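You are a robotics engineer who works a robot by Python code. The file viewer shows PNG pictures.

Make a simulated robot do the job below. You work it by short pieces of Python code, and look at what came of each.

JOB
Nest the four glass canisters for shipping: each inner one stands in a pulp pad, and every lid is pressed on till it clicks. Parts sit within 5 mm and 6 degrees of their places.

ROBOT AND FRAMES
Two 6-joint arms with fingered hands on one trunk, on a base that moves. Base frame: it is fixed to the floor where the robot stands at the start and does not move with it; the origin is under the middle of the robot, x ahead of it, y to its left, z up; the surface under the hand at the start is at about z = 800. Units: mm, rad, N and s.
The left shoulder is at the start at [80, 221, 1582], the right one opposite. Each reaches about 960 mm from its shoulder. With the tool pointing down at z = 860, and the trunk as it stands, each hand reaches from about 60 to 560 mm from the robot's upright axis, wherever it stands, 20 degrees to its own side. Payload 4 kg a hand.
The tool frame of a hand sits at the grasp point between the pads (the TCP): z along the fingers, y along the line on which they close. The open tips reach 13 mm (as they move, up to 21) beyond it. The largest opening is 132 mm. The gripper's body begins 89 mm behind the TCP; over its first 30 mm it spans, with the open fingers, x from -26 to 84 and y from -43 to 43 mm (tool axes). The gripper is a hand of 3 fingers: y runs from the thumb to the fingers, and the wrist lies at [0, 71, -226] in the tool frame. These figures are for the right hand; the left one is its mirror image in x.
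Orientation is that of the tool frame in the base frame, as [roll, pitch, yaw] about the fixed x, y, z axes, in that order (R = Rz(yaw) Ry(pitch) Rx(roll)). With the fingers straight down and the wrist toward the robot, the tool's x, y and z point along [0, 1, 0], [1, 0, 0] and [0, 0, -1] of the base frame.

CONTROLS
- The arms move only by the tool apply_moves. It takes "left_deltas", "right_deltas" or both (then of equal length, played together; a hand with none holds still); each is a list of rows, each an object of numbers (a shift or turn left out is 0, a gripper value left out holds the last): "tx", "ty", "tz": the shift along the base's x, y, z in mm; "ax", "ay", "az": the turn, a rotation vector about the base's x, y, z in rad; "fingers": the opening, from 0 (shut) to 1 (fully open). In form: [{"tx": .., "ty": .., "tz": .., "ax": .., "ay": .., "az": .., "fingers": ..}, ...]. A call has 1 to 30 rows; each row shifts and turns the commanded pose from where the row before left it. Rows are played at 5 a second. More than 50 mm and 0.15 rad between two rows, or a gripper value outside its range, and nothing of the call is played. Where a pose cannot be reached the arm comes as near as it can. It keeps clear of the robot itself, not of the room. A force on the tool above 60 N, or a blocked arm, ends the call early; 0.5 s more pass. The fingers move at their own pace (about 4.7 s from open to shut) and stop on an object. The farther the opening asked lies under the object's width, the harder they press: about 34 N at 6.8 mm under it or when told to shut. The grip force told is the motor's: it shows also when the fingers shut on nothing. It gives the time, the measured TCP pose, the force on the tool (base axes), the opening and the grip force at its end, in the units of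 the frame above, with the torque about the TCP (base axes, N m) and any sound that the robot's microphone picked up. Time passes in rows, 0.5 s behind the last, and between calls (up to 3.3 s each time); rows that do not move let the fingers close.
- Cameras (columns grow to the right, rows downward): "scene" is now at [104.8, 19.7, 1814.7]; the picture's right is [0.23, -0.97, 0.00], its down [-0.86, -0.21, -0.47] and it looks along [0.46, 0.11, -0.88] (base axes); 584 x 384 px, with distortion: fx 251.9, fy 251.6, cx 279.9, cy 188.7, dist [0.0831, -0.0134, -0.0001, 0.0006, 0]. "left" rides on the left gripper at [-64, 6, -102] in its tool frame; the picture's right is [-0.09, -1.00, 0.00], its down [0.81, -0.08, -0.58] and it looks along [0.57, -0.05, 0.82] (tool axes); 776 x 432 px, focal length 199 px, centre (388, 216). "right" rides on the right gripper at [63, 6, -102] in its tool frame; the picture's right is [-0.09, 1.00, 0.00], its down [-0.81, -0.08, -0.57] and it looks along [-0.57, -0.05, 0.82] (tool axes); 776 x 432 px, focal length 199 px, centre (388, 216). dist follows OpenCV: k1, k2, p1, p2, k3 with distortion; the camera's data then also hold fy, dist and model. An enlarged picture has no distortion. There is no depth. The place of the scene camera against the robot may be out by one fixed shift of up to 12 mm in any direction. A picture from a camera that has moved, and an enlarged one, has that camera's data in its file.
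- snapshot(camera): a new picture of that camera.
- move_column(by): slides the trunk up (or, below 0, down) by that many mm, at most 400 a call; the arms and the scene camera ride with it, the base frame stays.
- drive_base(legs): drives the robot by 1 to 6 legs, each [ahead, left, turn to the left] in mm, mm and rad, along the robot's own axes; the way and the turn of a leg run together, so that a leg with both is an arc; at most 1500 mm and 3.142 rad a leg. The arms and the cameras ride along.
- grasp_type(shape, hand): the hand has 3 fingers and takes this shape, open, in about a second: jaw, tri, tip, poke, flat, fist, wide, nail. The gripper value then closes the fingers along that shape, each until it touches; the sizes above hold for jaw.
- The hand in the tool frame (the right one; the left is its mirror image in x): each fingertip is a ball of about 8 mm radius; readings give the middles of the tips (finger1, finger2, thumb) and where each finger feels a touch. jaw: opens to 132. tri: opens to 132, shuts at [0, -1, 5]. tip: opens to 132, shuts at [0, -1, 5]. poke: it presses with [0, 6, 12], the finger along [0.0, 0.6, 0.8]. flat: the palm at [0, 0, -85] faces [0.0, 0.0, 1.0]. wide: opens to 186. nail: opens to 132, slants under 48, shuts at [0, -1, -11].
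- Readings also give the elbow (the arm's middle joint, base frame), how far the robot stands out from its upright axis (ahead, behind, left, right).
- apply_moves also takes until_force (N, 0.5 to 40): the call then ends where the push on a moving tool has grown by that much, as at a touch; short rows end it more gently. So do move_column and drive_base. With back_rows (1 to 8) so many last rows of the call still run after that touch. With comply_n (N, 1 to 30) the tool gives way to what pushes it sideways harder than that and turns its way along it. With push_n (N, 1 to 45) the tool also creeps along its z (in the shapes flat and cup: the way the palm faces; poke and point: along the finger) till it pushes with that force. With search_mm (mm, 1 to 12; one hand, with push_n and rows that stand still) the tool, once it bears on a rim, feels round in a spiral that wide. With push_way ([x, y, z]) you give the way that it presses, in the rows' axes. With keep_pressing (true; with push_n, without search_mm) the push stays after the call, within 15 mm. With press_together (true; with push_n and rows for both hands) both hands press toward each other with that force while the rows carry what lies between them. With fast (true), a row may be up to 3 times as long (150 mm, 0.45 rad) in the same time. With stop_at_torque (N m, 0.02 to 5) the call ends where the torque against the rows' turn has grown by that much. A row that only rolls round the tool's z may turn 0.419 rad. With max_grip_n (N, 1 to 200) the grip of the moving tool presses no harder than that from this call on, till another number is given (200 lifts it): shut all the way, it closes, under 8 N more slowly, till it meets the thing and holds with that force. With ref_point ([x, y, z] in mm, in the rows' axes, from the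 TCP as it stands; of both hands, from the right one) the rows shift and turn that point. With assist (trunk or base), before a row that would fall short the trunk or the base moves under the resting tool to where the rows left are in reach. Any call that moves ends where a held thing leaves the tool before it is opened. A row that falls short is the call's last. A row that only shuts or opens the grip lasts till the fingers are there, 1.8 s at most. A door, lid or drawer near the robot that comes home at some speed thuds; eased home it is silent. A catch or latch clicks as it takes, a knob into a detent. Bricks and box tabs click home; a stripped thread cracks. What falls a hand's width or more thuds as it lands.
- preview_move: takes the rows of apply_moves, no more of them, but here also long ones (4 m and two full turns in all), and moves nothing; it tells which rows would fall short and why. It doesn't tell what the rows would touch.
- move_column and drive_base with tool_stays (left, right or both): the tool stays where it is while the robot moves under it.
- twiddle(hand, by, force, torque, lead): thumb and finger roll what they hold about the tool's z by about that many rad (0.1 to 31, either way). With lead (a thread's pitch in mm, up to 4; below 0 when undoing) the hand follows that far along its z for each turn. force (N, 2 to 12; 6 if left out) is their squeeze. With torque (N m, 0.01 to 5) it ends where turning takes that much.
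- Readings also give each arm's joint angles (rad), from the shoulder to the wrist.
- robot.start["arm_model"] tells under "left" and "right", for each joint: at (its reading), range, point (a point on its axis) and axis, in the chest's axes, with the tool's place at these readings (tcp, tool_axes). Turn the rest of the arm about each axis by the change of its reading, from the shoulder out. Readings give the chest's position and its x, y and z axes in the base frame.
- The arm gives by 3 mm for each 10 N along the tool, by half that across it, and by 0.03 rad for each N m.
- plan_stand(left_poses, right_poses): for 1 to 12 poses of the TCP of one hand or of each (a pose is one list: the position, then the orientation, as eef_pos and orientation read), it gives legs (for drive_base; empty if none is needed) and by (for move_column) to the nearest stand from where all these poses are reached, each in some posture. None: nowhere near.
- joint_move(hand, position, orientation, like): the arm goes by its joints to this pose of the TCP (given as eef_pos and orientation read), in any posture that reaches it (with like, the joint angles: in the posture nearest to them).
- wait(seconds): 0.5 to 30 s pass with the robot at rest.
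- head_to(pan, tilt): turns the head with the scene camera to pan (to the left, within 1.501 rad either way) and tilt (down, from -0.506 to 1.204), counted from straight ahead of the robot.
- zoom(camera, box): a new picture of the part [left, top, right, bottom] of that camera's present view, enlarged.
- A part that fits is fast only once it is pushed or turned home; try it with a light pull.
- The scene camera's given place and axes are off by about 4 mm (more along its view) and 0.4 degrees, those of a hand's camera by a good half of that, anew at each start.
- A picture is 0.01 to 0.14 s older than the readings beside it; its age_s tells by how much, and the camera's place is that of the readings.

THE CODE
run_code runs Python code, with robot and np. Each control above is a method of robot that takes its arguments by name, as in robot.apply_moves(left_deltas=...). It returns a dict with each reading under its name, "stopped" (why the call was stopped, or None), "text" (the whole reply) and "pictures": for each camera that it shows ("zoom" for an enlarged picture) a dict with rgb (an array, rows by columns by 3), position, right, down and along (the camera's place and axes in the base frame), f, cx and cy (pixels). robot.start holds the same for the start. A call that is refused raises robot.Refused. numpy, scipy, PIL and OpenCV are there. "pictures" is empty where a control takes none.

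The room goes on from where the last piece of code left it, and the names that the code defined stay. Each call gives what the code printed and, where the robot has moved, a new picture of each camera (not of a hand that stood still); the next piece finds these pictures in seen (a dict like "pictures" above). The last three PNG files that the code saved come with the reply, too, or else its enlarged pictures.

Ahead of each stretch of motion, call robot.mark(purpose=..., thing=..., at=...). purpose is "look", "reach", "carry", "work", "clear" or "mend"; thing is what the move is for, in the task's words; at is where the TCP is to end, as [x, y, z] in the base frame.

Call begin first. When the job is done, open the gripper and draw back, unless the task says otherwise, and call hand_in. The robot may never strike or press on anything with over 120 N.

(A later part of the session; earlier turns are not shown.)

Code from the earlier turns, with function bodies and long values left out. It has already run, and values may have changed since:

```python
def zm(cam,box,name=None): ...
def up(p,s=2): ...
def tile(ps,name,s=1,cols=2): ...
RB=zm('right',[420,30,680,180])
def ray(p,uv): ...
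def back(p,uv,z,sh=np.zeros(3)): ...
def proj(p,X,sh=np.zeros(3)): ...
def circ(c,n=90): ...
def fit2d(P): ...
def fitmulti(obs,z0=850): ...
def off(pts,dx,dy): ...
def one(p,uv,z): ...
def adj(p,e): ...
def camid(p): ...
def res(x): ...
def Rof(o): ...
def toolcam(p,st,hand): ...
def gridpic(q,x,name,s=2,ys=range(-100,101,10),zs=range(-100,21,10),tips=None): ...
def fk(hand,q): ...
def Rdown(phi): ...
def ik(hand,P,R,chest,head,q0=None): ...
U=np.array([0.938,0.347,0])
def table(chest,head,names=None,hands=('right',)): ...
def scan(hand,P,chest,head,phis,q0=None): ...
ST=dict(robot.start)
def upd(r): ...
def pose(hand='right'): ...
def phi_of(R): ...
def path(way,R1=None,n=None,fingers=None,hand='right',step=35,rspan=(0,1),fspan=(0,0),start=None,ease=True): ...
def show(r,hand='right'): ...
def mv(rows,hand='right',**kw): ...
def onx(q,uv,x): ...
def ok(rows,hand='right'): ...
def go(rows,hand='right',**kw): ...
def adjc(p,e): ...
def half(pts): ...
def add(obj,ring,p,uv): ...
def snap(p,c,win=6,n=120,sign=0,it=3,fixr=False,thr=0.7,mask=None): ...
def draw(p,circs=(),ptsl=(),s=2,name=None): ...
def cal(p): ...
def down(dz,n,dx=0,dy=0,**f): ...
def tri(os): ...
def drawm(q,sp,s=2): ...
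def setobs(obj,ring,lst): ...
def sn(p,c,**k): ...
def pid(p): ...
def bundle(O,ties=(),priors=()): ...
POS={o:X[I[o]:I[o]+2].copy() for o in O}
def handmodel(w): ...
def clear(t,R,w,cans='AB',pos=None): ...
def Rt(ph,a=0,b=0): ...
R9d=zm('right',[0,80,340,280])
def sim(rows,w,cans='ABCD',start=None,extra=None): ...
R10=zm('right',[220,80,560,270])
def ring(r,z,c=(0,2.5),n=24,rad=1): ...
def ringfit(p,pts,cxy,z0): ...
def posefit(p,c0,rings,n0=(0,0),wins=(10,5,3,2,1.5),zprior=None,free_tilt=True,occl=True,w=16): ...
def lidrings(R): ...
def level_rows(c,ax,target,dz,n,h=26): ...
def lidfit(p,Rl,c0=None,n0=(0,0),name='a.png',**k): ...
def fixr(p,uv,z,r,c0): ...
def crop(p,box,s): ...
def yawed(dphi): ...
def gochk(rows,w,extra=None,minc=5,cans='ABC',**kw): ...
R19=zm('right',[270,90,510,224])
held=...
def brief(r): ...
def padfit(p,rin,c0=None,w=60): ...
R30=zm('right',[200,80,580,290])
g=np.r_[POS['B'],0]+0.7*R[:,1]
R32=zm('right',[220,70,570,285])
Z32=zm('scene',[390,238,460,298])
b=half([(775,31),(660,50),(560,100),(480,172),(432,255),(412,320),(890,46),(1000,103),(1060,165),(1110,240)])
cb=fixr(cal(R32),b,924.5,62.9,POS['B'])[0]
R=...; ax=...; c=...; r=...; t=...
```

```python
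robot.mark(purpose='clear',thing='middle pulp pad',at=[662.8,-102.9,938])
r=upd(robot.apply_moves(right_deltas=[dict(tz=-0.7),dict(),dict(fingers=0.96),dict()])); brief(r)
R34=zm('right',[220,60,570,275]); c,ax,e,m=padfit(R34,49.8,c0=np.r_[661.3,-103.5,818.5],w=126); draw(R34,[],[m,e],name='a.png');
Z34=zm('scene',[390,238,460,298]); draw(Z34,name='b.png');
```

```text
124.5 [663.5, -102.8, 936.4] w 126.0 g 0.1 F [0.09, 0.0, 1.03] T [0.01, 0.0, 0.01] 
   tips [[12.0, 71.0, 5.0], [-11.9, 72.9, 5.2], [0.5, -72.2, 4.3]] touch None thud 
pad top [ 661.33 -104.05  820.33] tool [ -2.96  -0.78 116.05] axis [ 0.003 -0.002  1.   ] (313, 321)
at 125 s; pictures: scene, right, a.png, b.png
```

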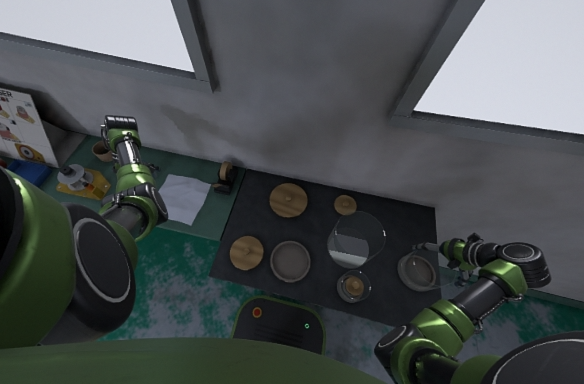

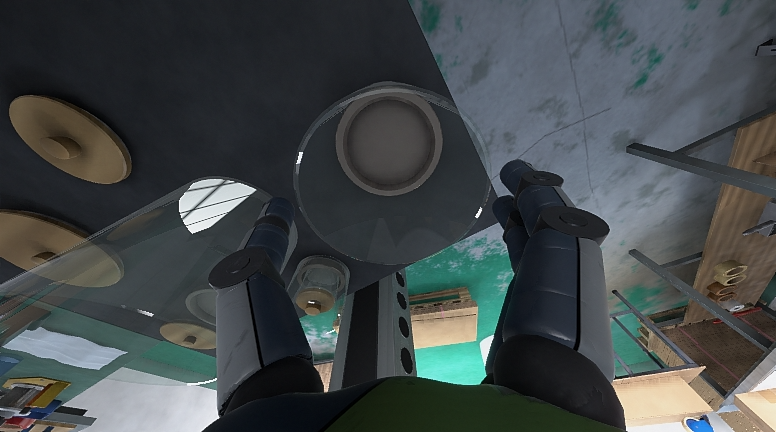

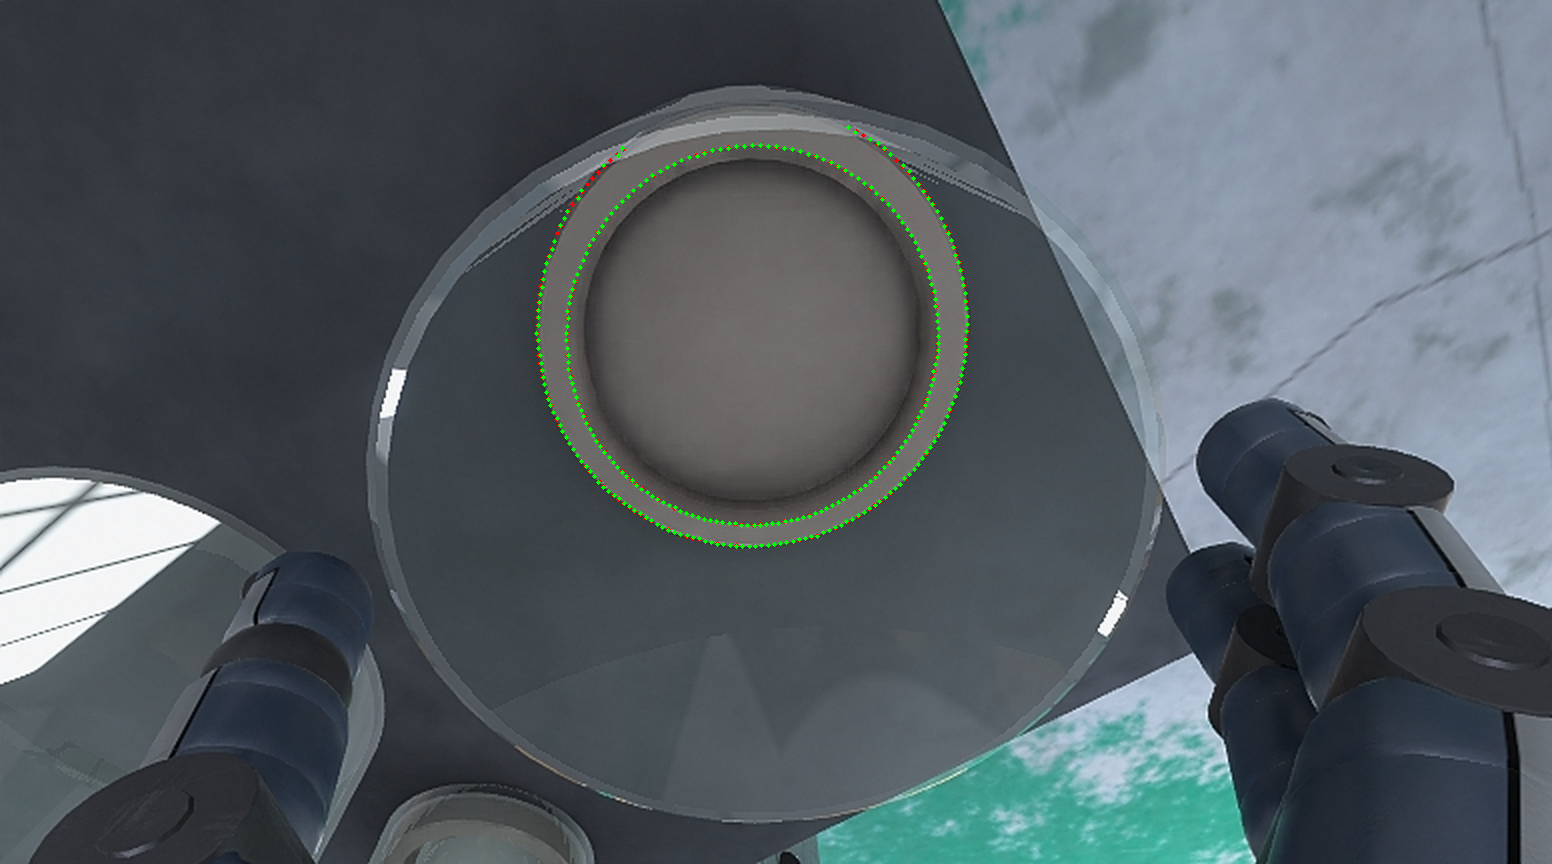

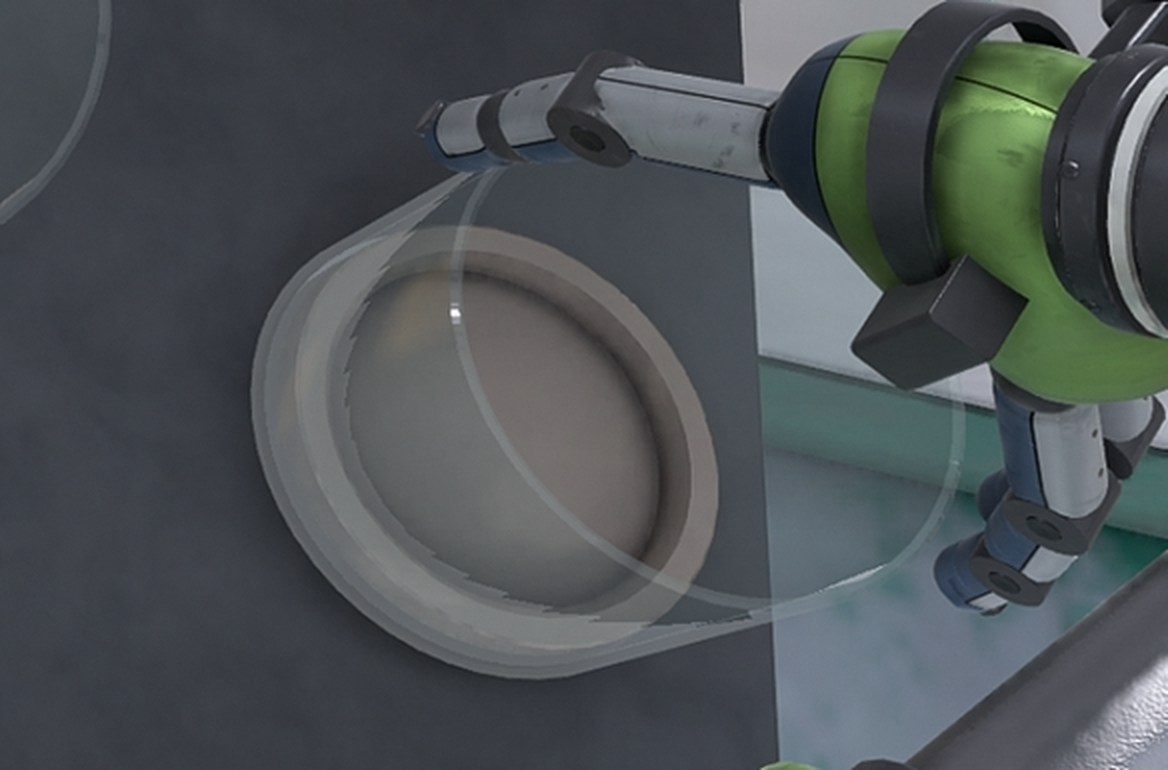

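```python
POS['B']=np.array([661.3,-103.4]); PADC=c.copy()
print('wall u',back(cal(R10),[(0,0)],800)@U if False else (back(cal(R9d),[(826-776,828-432),(782-776,600-432)],800.3)@U, back(cal(RB),[(1466-776,388),(1550-776,112)],800.3)@U))
_clear=clear
def clear(t,R,w,cans='AB',pos=None):
    hm=handmodel(w) if np.isscalar(w) else w
    out=_clear(t,R,hm,cans); P=hm[0][:,:3]@R.T+t; d=870-P@U-hm[0][:,3]; out['wall']=(round(float(d.min()),1),hm[1][d.argmin()]); return out
t,R=pose(); Rg=Rdown(-122); g=np.r_[756,224.5,0]-2.5*Rg[:,1]
rows=path([(t[0]+3,t[1]+2,960),(720,-40,972),(757,70,955),(760,170,900),(g[0],g[1],850)],Rg,n=20,fingers=0.19,fspan=(.1,1),rspan=(0,.6))
robot.mark(purpose='reach',thing='second-smallest lid',at=[float(g[0]),float(g[1]),827])
r=gochk(rows,70,minc=1)
if r:
    R35=zm('right',[270,100,510,244]); t,R=pose()
    ck,e=snap(cal(R35),(756,224.5,826.1,11),win=10); print(ck, R.T@(ck[:3]-t))
    c2,e2=snap(cal(R35),(ck[0],ck[1],811.6,45.6),win=4); print(c2); draw(R35,[],[e,e2],name='a.png')
```

```text
wall u (array([864.238 , 859.5936]), array([868.2936, 867.9366]))
{'A': (24.0, 'f2', 15), 'B': (11.1, 't2', 0), 'C': (186.0, 't2', 0), 'wall': (25.0, 't2', 19)}
stopped: None
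  eef_pos [755.2, 227.2, 851.2]
  orientation [3.14, -0.005, -0.555]
  contact_force [-0.2, 0.0, -0.8]
  torque [-0.01, 0.01, 0.02]
  width 25.8
  grasp_force 0.0
  fingertips [[12.2, 20.9, 4.9], [-11.8, 21.0, 5.0], [0.2, -21.9, 3.9]]
  joint angles [-0.047, 0.255, 0.0, 1.133, 0.508, -0.848, 2.295]
  * right joints allow a turn about the tool's z of [0.349, -1.571]
[758.0554 225.6208 826.1     10.9409] [ 3.1334 -0.2025 25.1157]
[757.9962 225.612  811.6     46.0398]
at 129 s; pictures: scene, right, a.png
```

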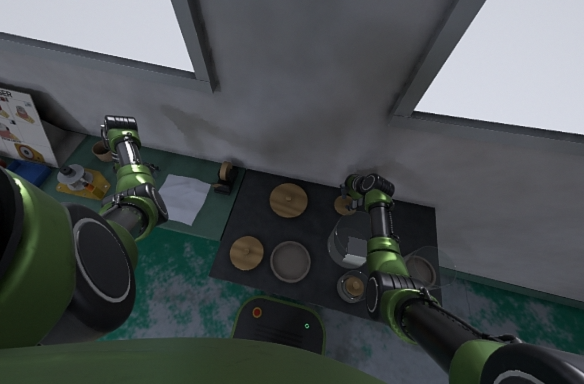

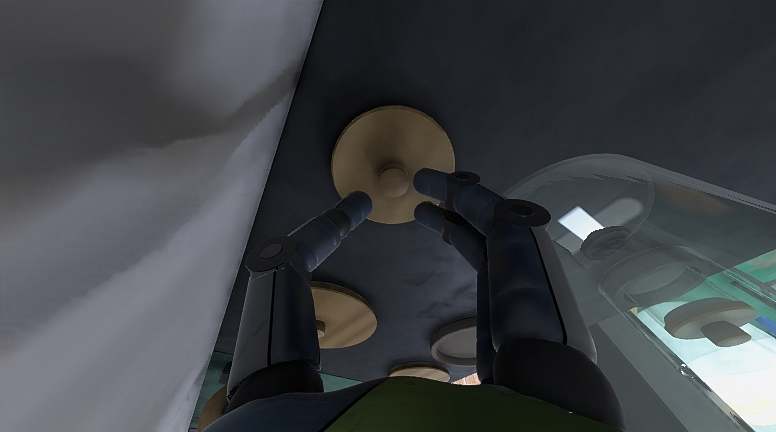

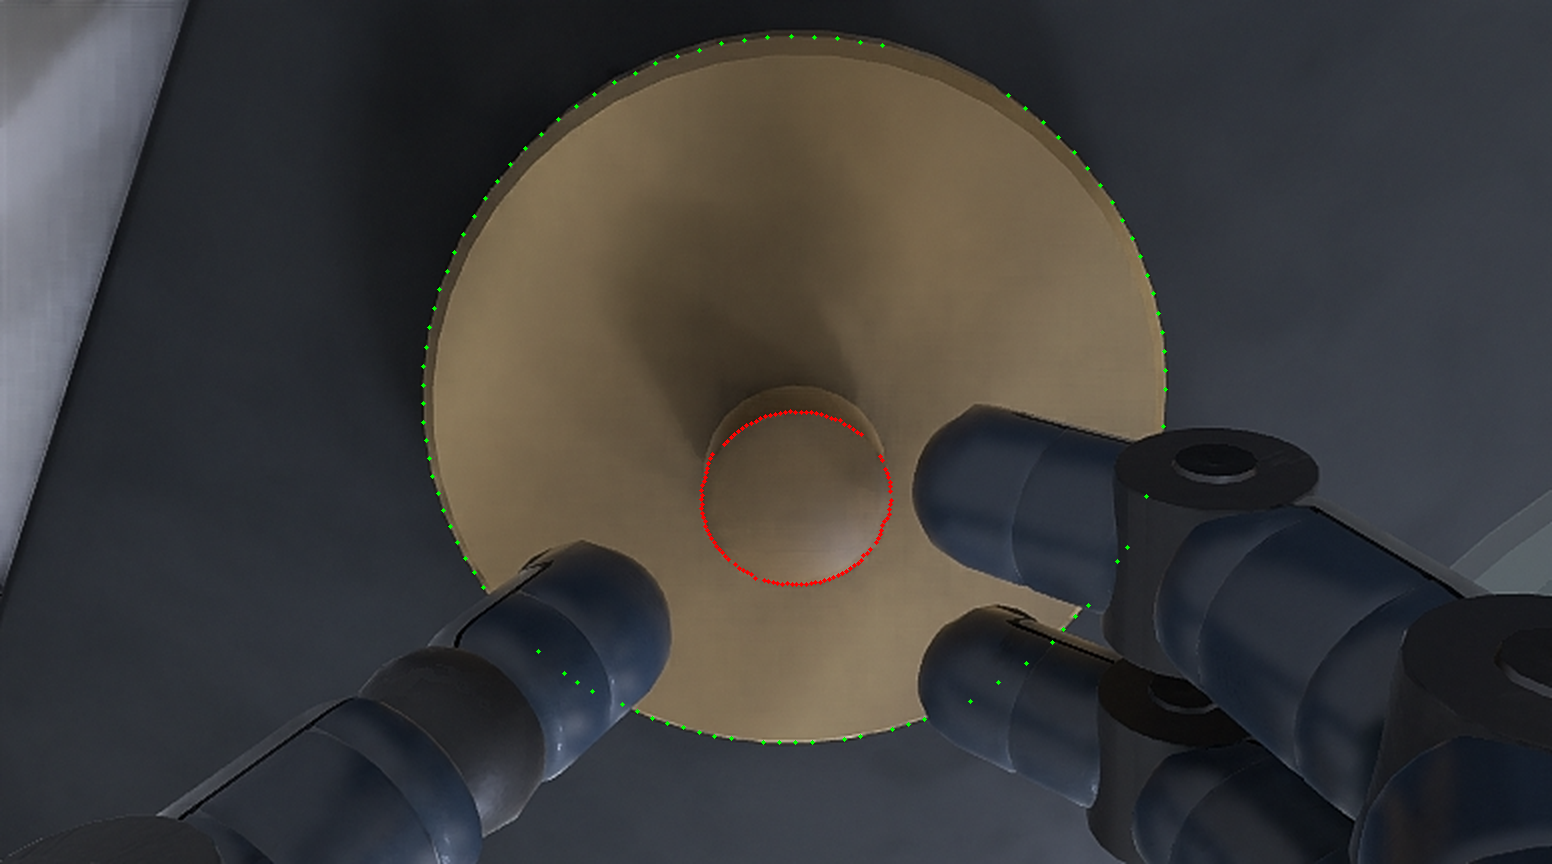

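```python
CAMOFF=np.array([63.6,5.5,-102.3])
def tcpcam(p): return p['position']-pose()[1]@CAMOFF
t,R=pose(); print(toolcam(R35,ST,'right')['position'])
def gripknob(p,ck,thing):
    t,R=pose(); k=R.T@(ck[:3]-tcpcam(p)); print('knob in tool',k)
    d=R@[k[0]-0.3,k[1]-2.5,0]
    robot.mark(purpose='reach',thing=thing,at=[float(t[0]+d[0]),float(t[1]+d[1]),827])
    r=go(down(-9,2,float(d[0]),float(d[1]))+down(-(k[2]-9-5),3)+down(-8,6),until_force=3)
    if abs(pose()[0][2]-827)<3.5:
        r=upd(robot.apply_moves(right_deltas=[dict(fingers=0.0),dict(),dict()],max_grip_n=200)); brief(r)
    return r
r=gripknob(R35,ck,'second-smallest lid')
R36=zm('right',[250,95,540,257]); c,ax=lidfit(R36,46.0,c0=tcpcam(R36)+pose()[1]@[1,3,1])
```

```text
[  64.2591    4.2939 -102.7733]
knob in tool [ 2.4743  1.0036 25.589 ]
stopped: stopped in row 9 (right hand): the force on the tool changed by as much as was asked; the commanded pose now lies on the row's line, as far along as the tool got
  eef_pos [759.6, 225.6, 829.1]
  orientation [3.14, -0.005, -0.555]
  contact_force [-0.6, -0.3, 0.2]
  torque [0.02, -0.02, 0.0]
  width 25.8
  grasp_force 0.1
  fingertips [[12.2, 20.9, 4.9], [-11.8, 21.0, 5.0], [0.2, -21.9, 3.9]]
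  joint angles [-0.044, 0.29, 0.0, 1.012, 0.552, -0.777, 2.232]
  * right joints allow a turn about the tool's z of [0.349, -1.222]
  * stopped in row 9 (right hand) the force on the tool changed by as much as was asked; the commanded pose now lies on the row's line, as far along as the tool got
132.6 [759.1, 225.9, 829.4] w 13.9 g 34.2 F [-0.26, -0.29, 0.48] T [-0.04, 0.01, 0.01] 
   tips [[12.4, 12.8, 4.6], [-11.7, 14.1, 5.1], [0.2, -13.4, 2.2]] touch [[7.7, 10.4, 6.1], [-7.9, 10.0, 4.7], [-0.5, -8.3, 3.3]]  
knob top [757.11 223.96 826.8 ] tool [-0.68  2.69  2.6 ] axis [-0.0167 -0.029   0.9994] tilt deg 1.92 plug bottom [757.55 224.72 800.82] (155, 157)
at 133 s; pictures: scene, right, a.png
```

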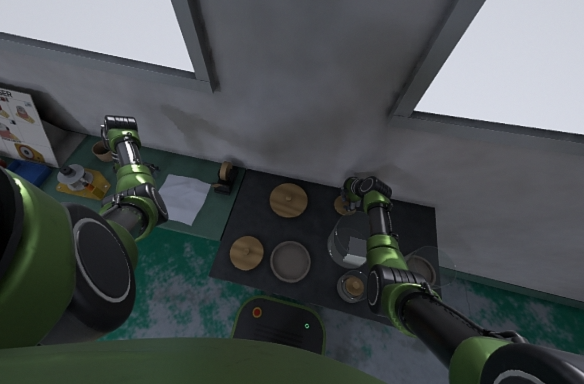

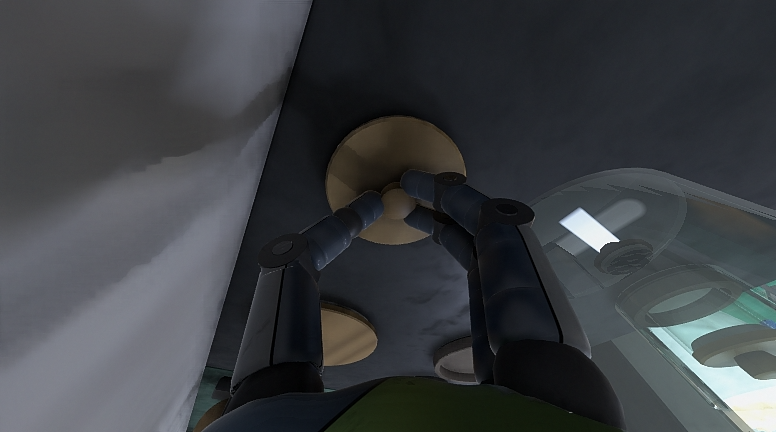

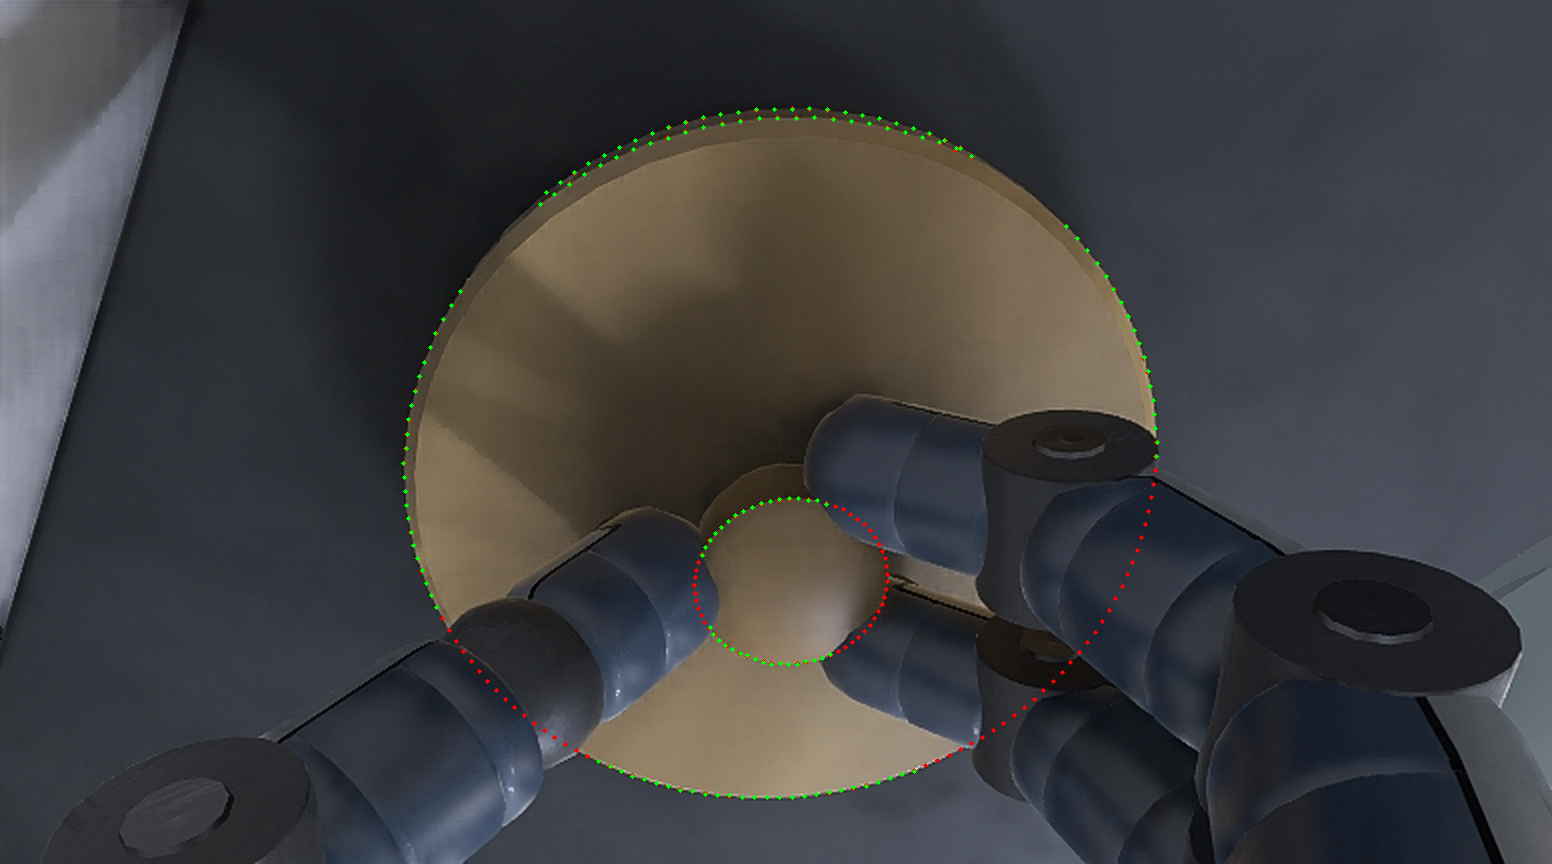

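```python
t,R=pose(); Rg=Rt(-118,-2.3,0); g=np.r_[POS['C'],0]-Rg@[0,2,28]
rows=path([(t[0]-1,t[1]-1,900),(t[0]-14,t[1]-8,985),(690,190,1018),(560,118,1018),(490,76,1006),(g[0],g[1],975),(g[0],g[1],930)],Rg,n=24,rspan=(.2,.9))
robot.mark(purpose='carry',thing='second-smallest lid',at=[float(g[0]),float(g[1]),908])
r=gochk(rows,16,extra=np.r_[ring(46,22),ring(43,28)],minc=8)
if r:
    R37=zm('right',[250,85,540,257]); c,ax=lidfit(R37,46.0,c0=tcpcam(R37)+pose()[1]@[0,3,1])
    Z37=zm('scene',[325,262,385,312]); draw(cal(Z37),[(*POS['C'],884.5,46.3),(c[0],c[1],c[2]-20,46)],name='b.png')
```

```text
{'A': (13.6, 'load', 18), 'B': (142.9, 'load', 22), 'C': (14.0, 'load', 23), 'wall': (26.1, 'cam', 0)}
stopped: None
  eef_pos [478.1, 71.8, 930.4]
  orientation [3.098, 0.006, -0.497]
  contact_force [0.8, 0.0, 0.4]
  torque [-0.01, 0.0, 0.0]
  width 13.9
  grasp_force 33.8
  fingertips [[12.4, 12.8, 4.6], [-11.3, 13.5, 5.7], [0.2, -13.4, 3.1]]
  joint angles [0.157, -0.6, 0.0, 2.159, 0.539, -1.161, 2.154]
  * right_touch [[7.6, 10.6, 5.8], [-7.3, 9.7, 5.4], [0.0, -9.2, 3.6]]
  * right joints allow a turn about the tool's z of [0.524, -1.222]
knob top [476.26  68.36 928.6 ] tool [0.03 3.82 1.97] axis [ 0.0111 -0.0001  0.9999] tilt deg 0.63 plug bottom [475.97  68.36 902.6 ] (153, 161)
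at 138 s; pictures: scene, right, a.png, b.png
```

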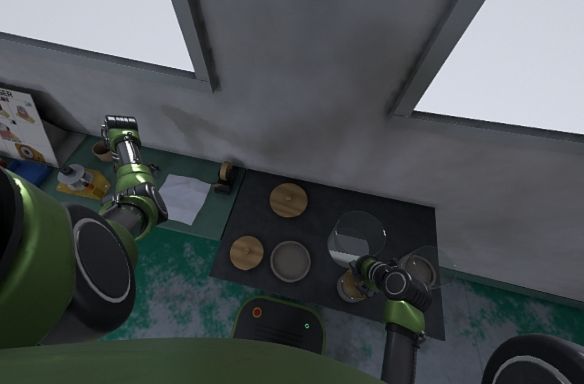

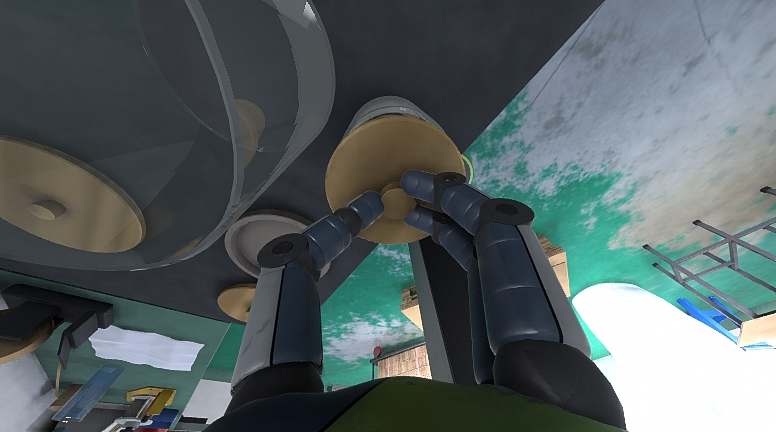

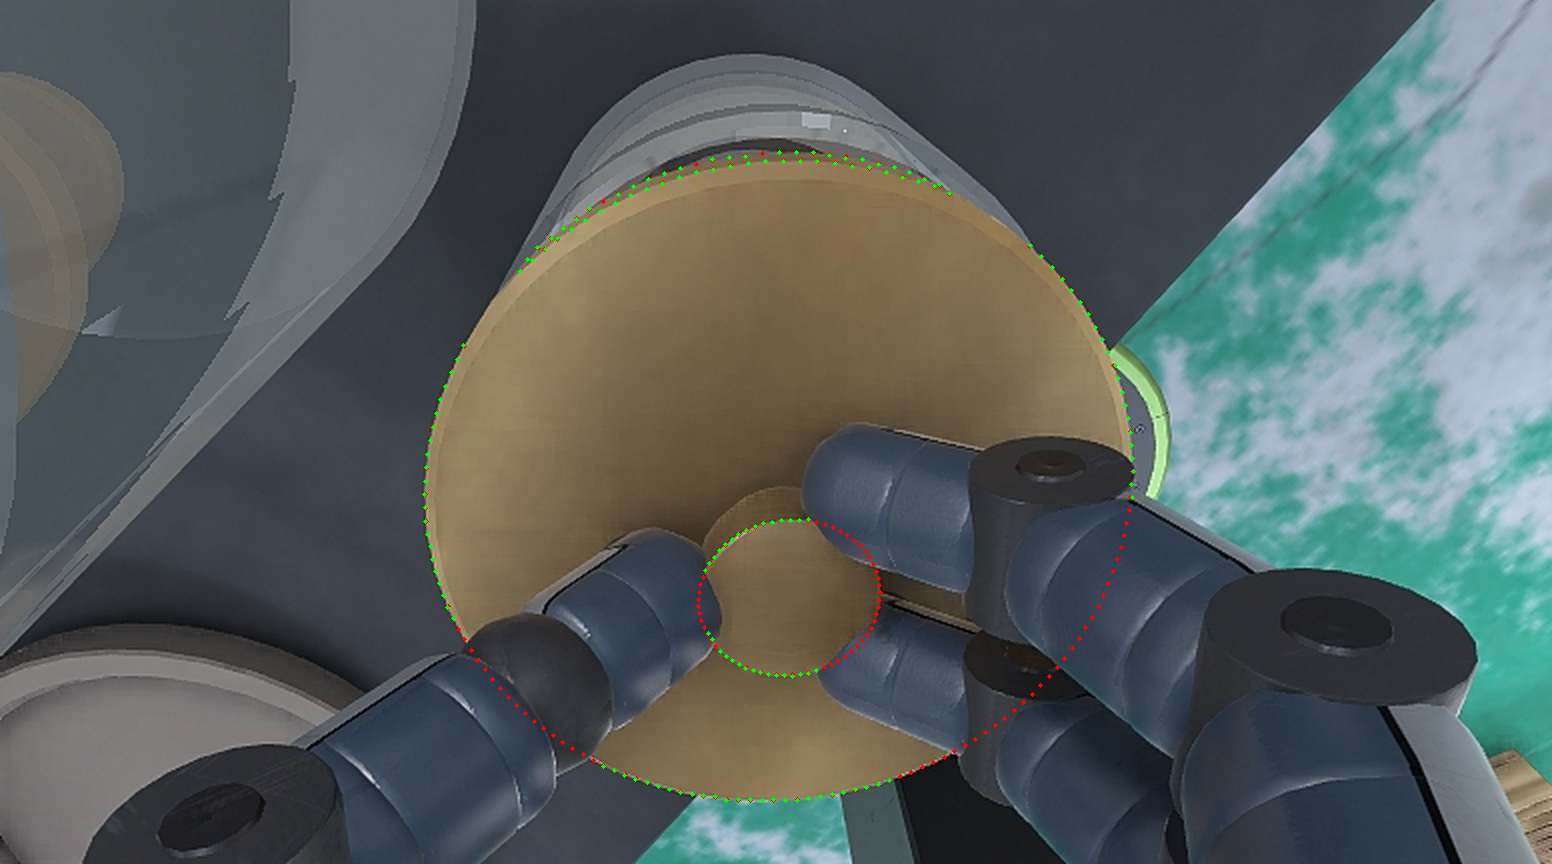

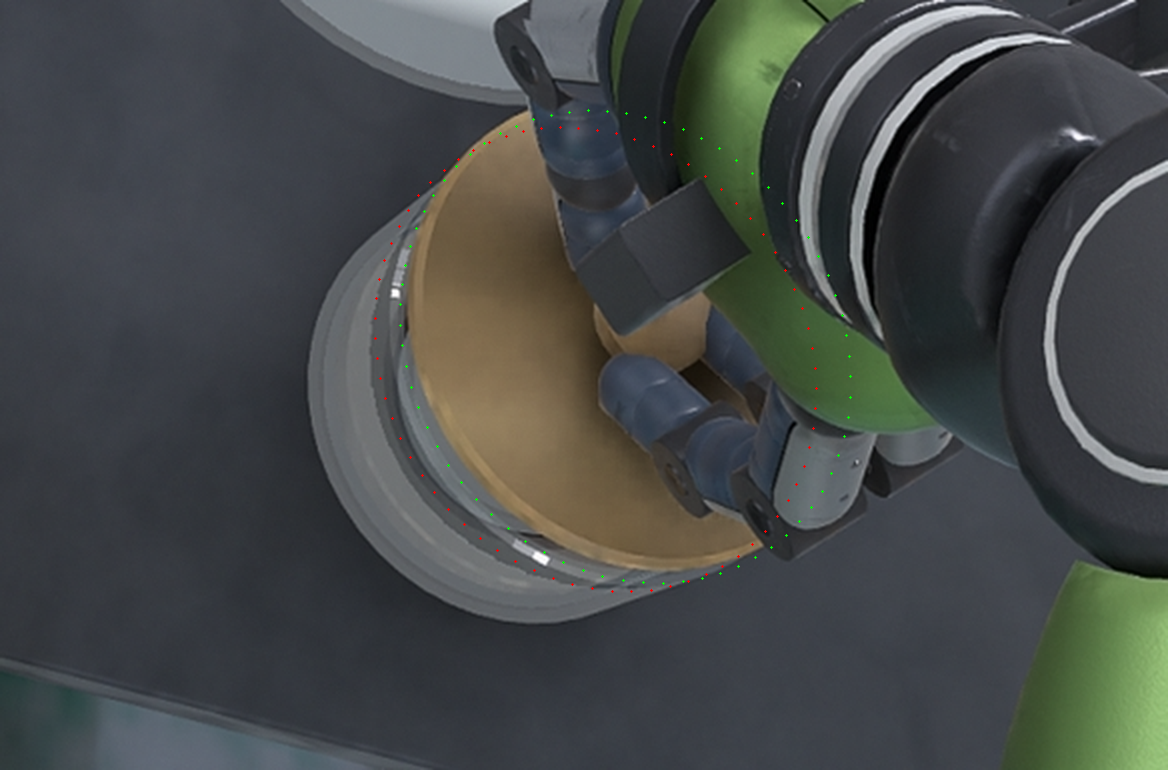

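```python
pc=cal(R37)
print('base',fixr(pc,half([(752,54),(670,70),(605,115),(835,70),(880,100)]),801.3,46.0,POS['C']))
cr=fixr(pc,half([(785,103),(700,114),(620,150),(560,200),(880,122)]),883.5,46.5,POS['C']); print('rim',cr)
print('ref R19',fixr(cal(R19),half([(760,75),(650,97),(570,160),(860,97),(920,135)]),801.3,46.0,POS['C']))
cb=cr[0]
if np.linalg.norm(cb-POS['C'])<3:
    robot.mark(purpose='carry',thing='second-smallest lid',at=[478.5,72,908])
    r=go(level_rows(c,ax,cb,-12,3)+down(-15,10),until_force=4)
    R38=zm('right',[250,85,540,257]); c,ax=lidfit(R38,46.0,c0=tcpcam(R38)+pose()[1]@[0,3,1])
    Z38=zm('scene',[325,262,385,312]); draw(Z38,name='b.png')
```

```text
base (array([476.31,  66.08]), np.float64(0.12))
rim (array([476.3 ,  66.34]), np.float64(0.2))
ref R19 (array([476.93,  67.63]), np.float64(0.46))
stopped: stopped in row 12 (right hand): the force on the tool changed by as much as was asked; the commanded pose now lies on the row's line, as far along as the tool got
  eef_pos [478.6, 69.8, 906.9]
  orientation [3.108, -0.007, -0.488]
  contact_force [0.0, 0.8, 1.1]
  torque [0.07, 0.03, -0.02]
  width 13.8
  grasp_force 33.7
  fingertips [[12.4, 12.8, 4.6], [-11.3, 13.5, 5.7], [0.1, -14.6, 3.4]]
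  joint angles [0.173, -0.602, 0.0, 2.093, 0.565, -1.103, 2.082]
  * right_touch [[8.0, 10.5, 4.8], [-8.3, 10.3, 5.0], [0.3, -9.4, 4.8]]
  * right joints allow a turn about the tool's z of [0.524, -1.222]
  * stopped in row 12 (right hand) the force on the tool changed by as much as was asked; the commanded pose now lies on the row's line, as far along as the tool got
knob top [476.39  67.79 906.56] tool [-1.01  2.8   0.43] axis [-0.      0.0031  1.    ] tilt deg 0.18 plug bottom [476.39  67.7  880.56] (153, 159)
at 141 s; pictures: scene, right, a.png, b.png
```

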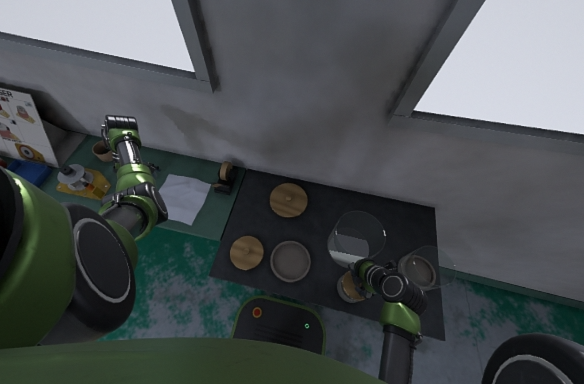

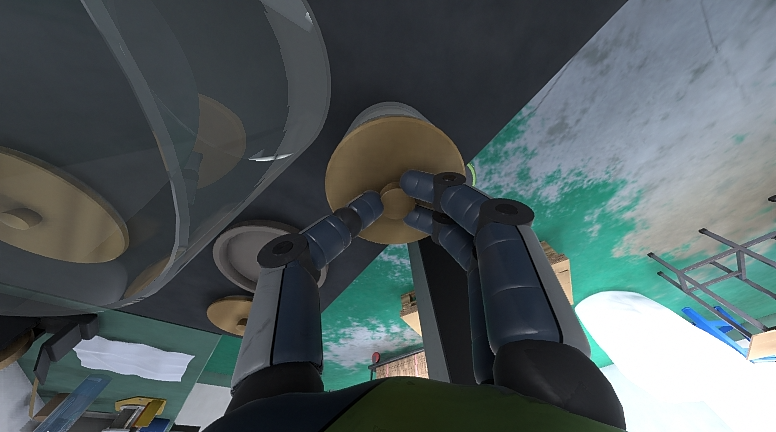

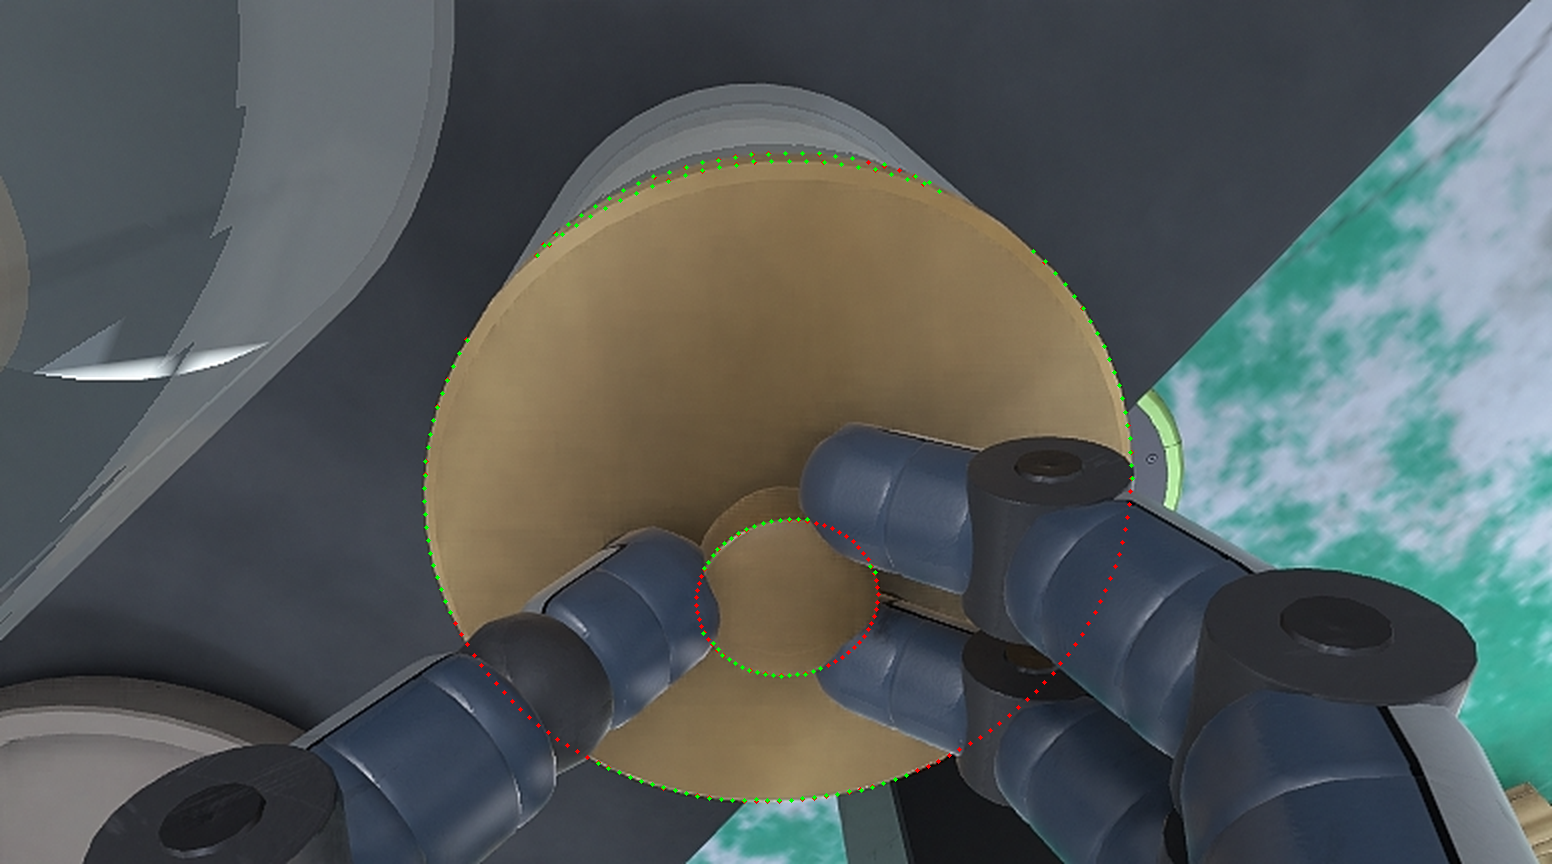

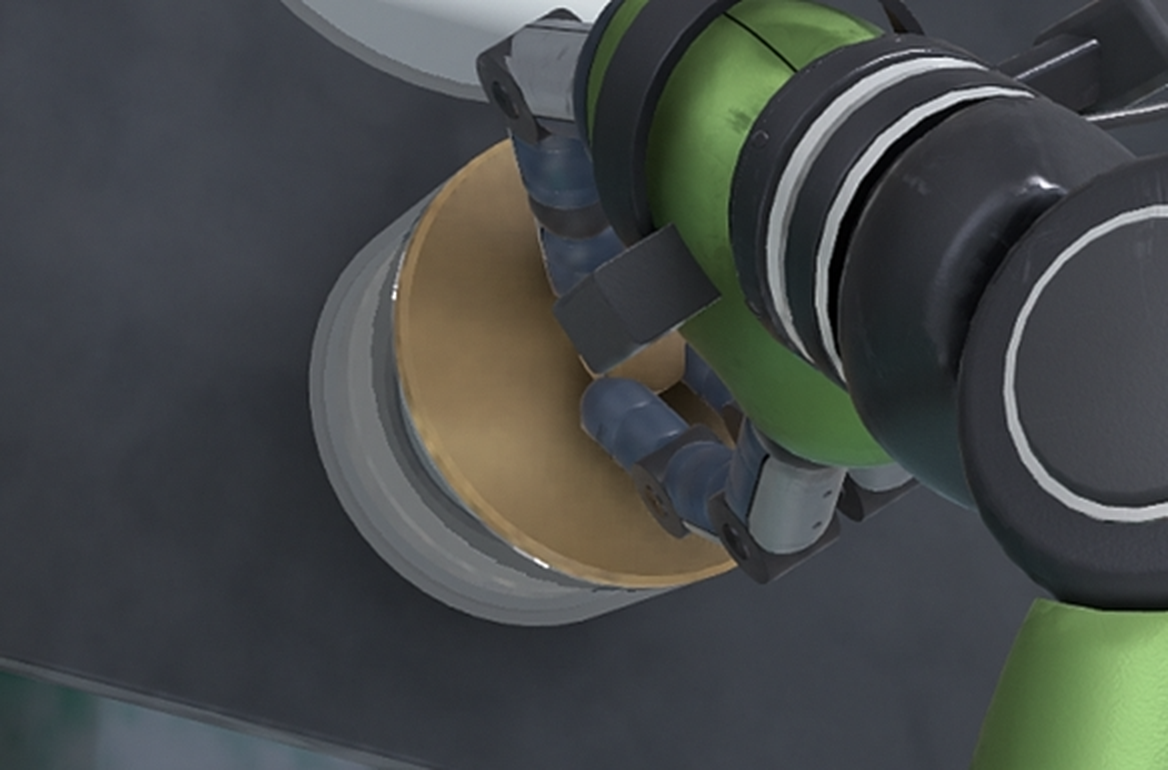

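```python
robot.mark(purpose='work',thing='second-smallest lid',at=[478.6,69.8,904])
r=upd(robot.apply_moves(right_deltas=down(-12,7)+[dict(),dict()],until_force=38)); brief(r)
R39=zm('right',[250,85,540,257]); c,ax=lidfit(R39,46.0,c0=tcpcam(R39)+pose()[1]@[0,3,0])
Z39=zm('scene',[325,262,385,312]); draw(Z39,name='b.png');
```

```text
142.8 [480.2, 69.8, 906.7] w 14.6 g 34.5 F [-2.1, -1.85, 26.19] T [-0.01, 0.16, 0.03] 
   tips [[12.3, 14.2, 5.9], [-12.0, 14.4, 4.1], [0.1, -13.5, 2.2]] touch [[7.9, 10.4, 5.8], [-9.2, 10.6, 7.0], [-1.2, -8.6, 5.5]] snap 
knob top [476.55  67.78 904.76] tool [-2.3   3.44  2.02] axis [-0.0014  0.0036  1.    ] tilt deg 0.22 plug bottom [476.58  67.69 878.76] (151, 159)
at 143 s; pictures: scene, a.png, b.png
```

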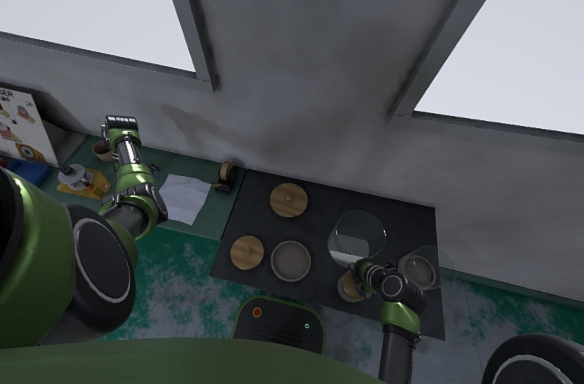

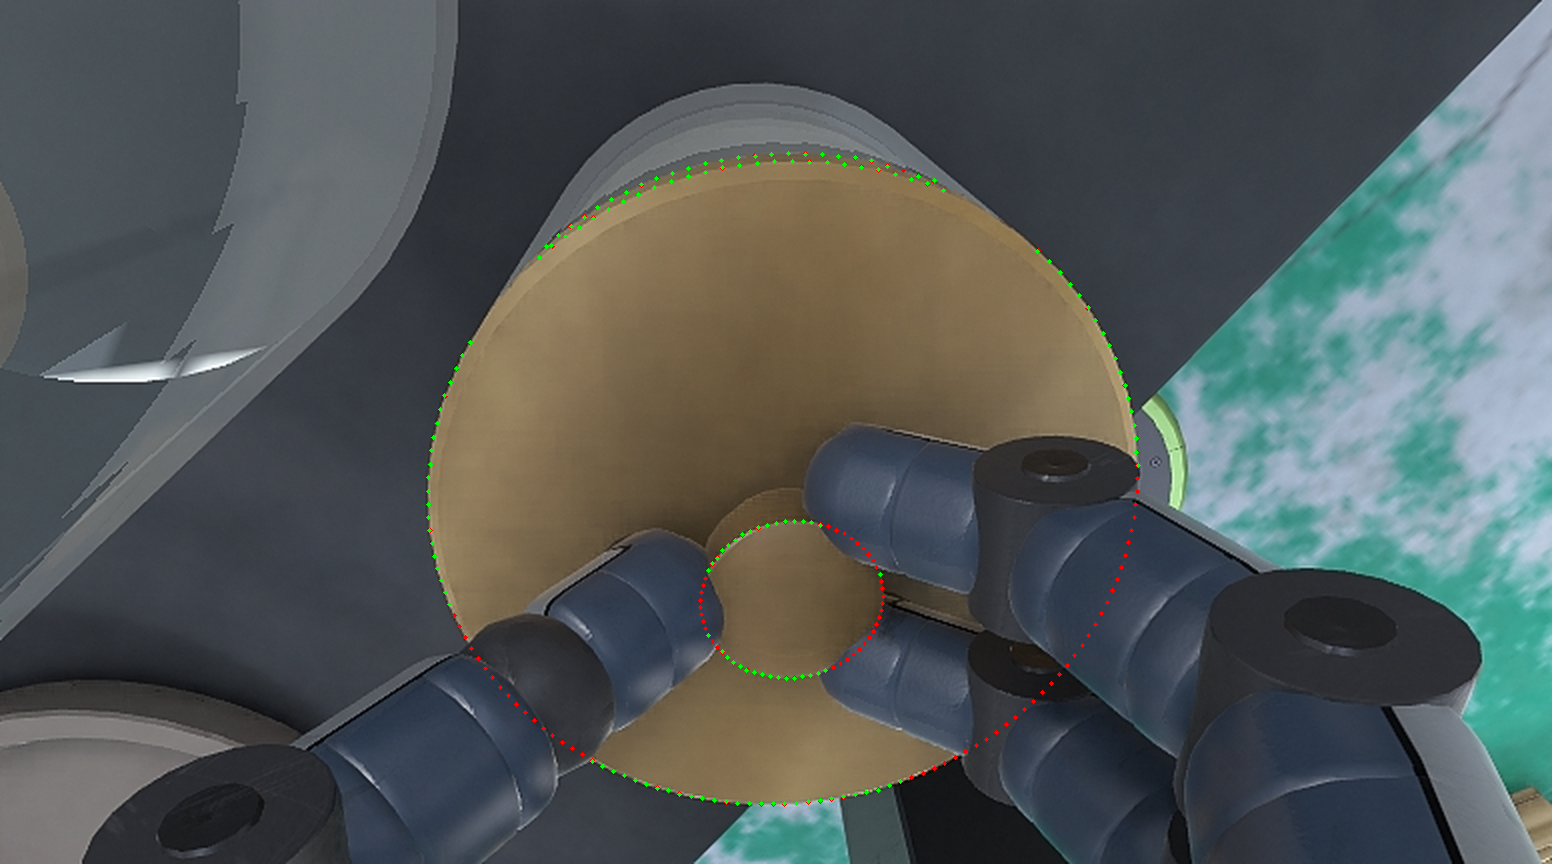

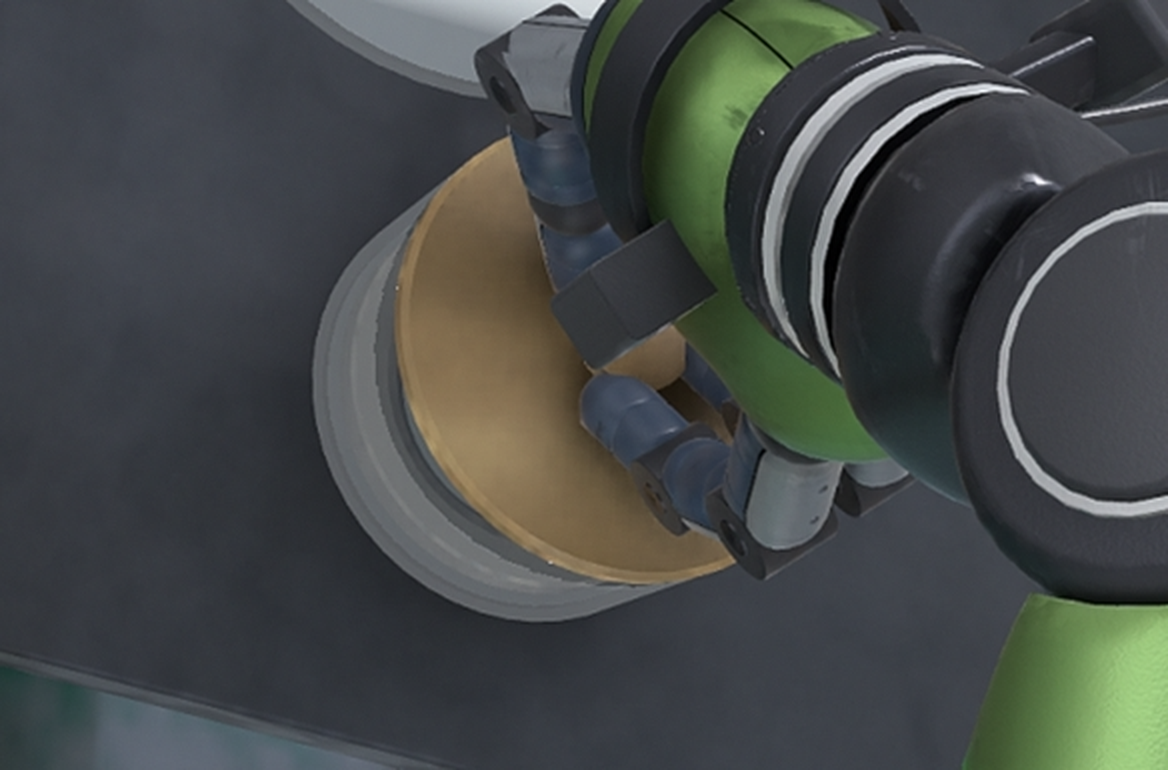

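```python
robot.mark(purpose='carry',thing='second-smallest canister',at=[662,-101,915])
r=upd(robot.apply_moves(right_deltas=[dict(tz=5),dict(tz=5),dict(tz=4),dict(tz=5),dict(tz=7),dict(tz=6)])); brief(r)
R40=zm('right',[250,85,540,257]); c,ax=lidfit(R40,46.0,c0=tcpcam(R40)+pose()[1]@[0,3,1])
t,R=pose(); LOADC=np.r_[ring(46,20,(0,2)),ring(46,60,(0,1)),ring(46,106,(0,0))]
for ph in(-118,-105,-90):
  for way in ([(t[0],t[1],980),(540,-5,1045),(620,-70,1055),(662,-101,1050)],[(t[0],t[1],1020),(520,85,1095),(620,60,1100),(665,-30,1080),(662,-101,1050)]):
    rows=path(way,yawed(ph-phi_of(R)),n=20,rspan=(0,.4))
    print(ph,sim(rows,16,'AB',extra=LOADC),robot.preview_move(right_deltas=rows)['text'][:200])
```

```text
145.3 [477.6, 68.0, 926.7] w 14.6 g 33.9 F [0.1, -1.1, -4.4] T [0.01, -0.03, 0.04] 
   tips [[12.3, 14.2, 5.9], [-11.8, 13.4, 5.0], [0.1, -13.5, 2.2]] touch [[8.0, 10.3, 5.4], [-8.7, 9.5, 5.0], [0.5, -7.9, 3.5]]  
knob top [475.55  66.24 925.42] tool [-0.99  2.47  1.36] axis [-0.0088 -0.0124  0.9999] tilt deg 0.87 plug bottom [475.78  66.56 899.42] (151, 158)
-118 {'A': (21.3, 'load', 6), 'B': (18.7, 'load', 18), 'wall': (224.2, 'cam', 19)} right hand would fall short: row 7, 8, 9, 10, 11, 12, 13, 14, 15, 16, 17, 18, 19, 20 (row 7: the arm would meet the robot's body; short by 20.0 mm and 0.0 rad; another posture of the arm reaches the l
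-118 {'A': (1.7, 'load', 6), 'B': (21.4, 'load', 19), 'wall': (191.8, 'cam', 13)} every row is in reach
right fingertips at the last pose, as now bent (base frame): [[667.0, -118.0, 1047.0], [646.0, -107.0, 1047.0], [669.0, -89.0, 1049.0]]
-105 {'A': (20.8, 'load', 6), 'B': (18.6, 'load', 18), 'wall': (213.6, 'cam', 19)} right hand would fall short: row 6, 7, 8, 9, 10, 11, 12, 13, 14, 15, 16, 17, 18, 19, 20 (row 6: the arm would meet the robot's body; short by 13.0 mm and 0.035 rad; another posture of the arm reaches 
-105 {'A': (1.3, 'load', 6), 'B': (21.4, 'load', 19), 'wall': (181.2, 'cam', 13)} every row is in reach
right fingertips at the last pose, as now bent (base frame): [[671.0, -117.0, 1047.0], [647.0, -111.0, 1047.0], [666.0, -88.0, 1049.0]]
-90 {'A': (20.1, 'load', 6), 'B': (18.4, 'load', 18), 'wall': (204.8, 'cam', 19)} right hand would fall short: row 5, 6, 7, 8, 9, 10, 11, 12, 13, 14, 15, 16, 17, 18, 19, 20 (row 5: the arm would meet the robot's body; short by 8.0 mm and 0.052 rad; no clear posture reaches the last
-90 {'A': (1.2, 'load', 6), 'B': (21.3, 'load', 19), 'wall': (172.4, 'cam', 13)} right hand would fall short: row 12, 13, 14, 15, 16, 17, 19 (row 12: joint 5 at its end (1 is at the shoulder); short by 13.0 mm and 0.0 rad; no clear posture reaches the last pose from here; it does
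at 145 s; pictures: scene, right, a.png
```

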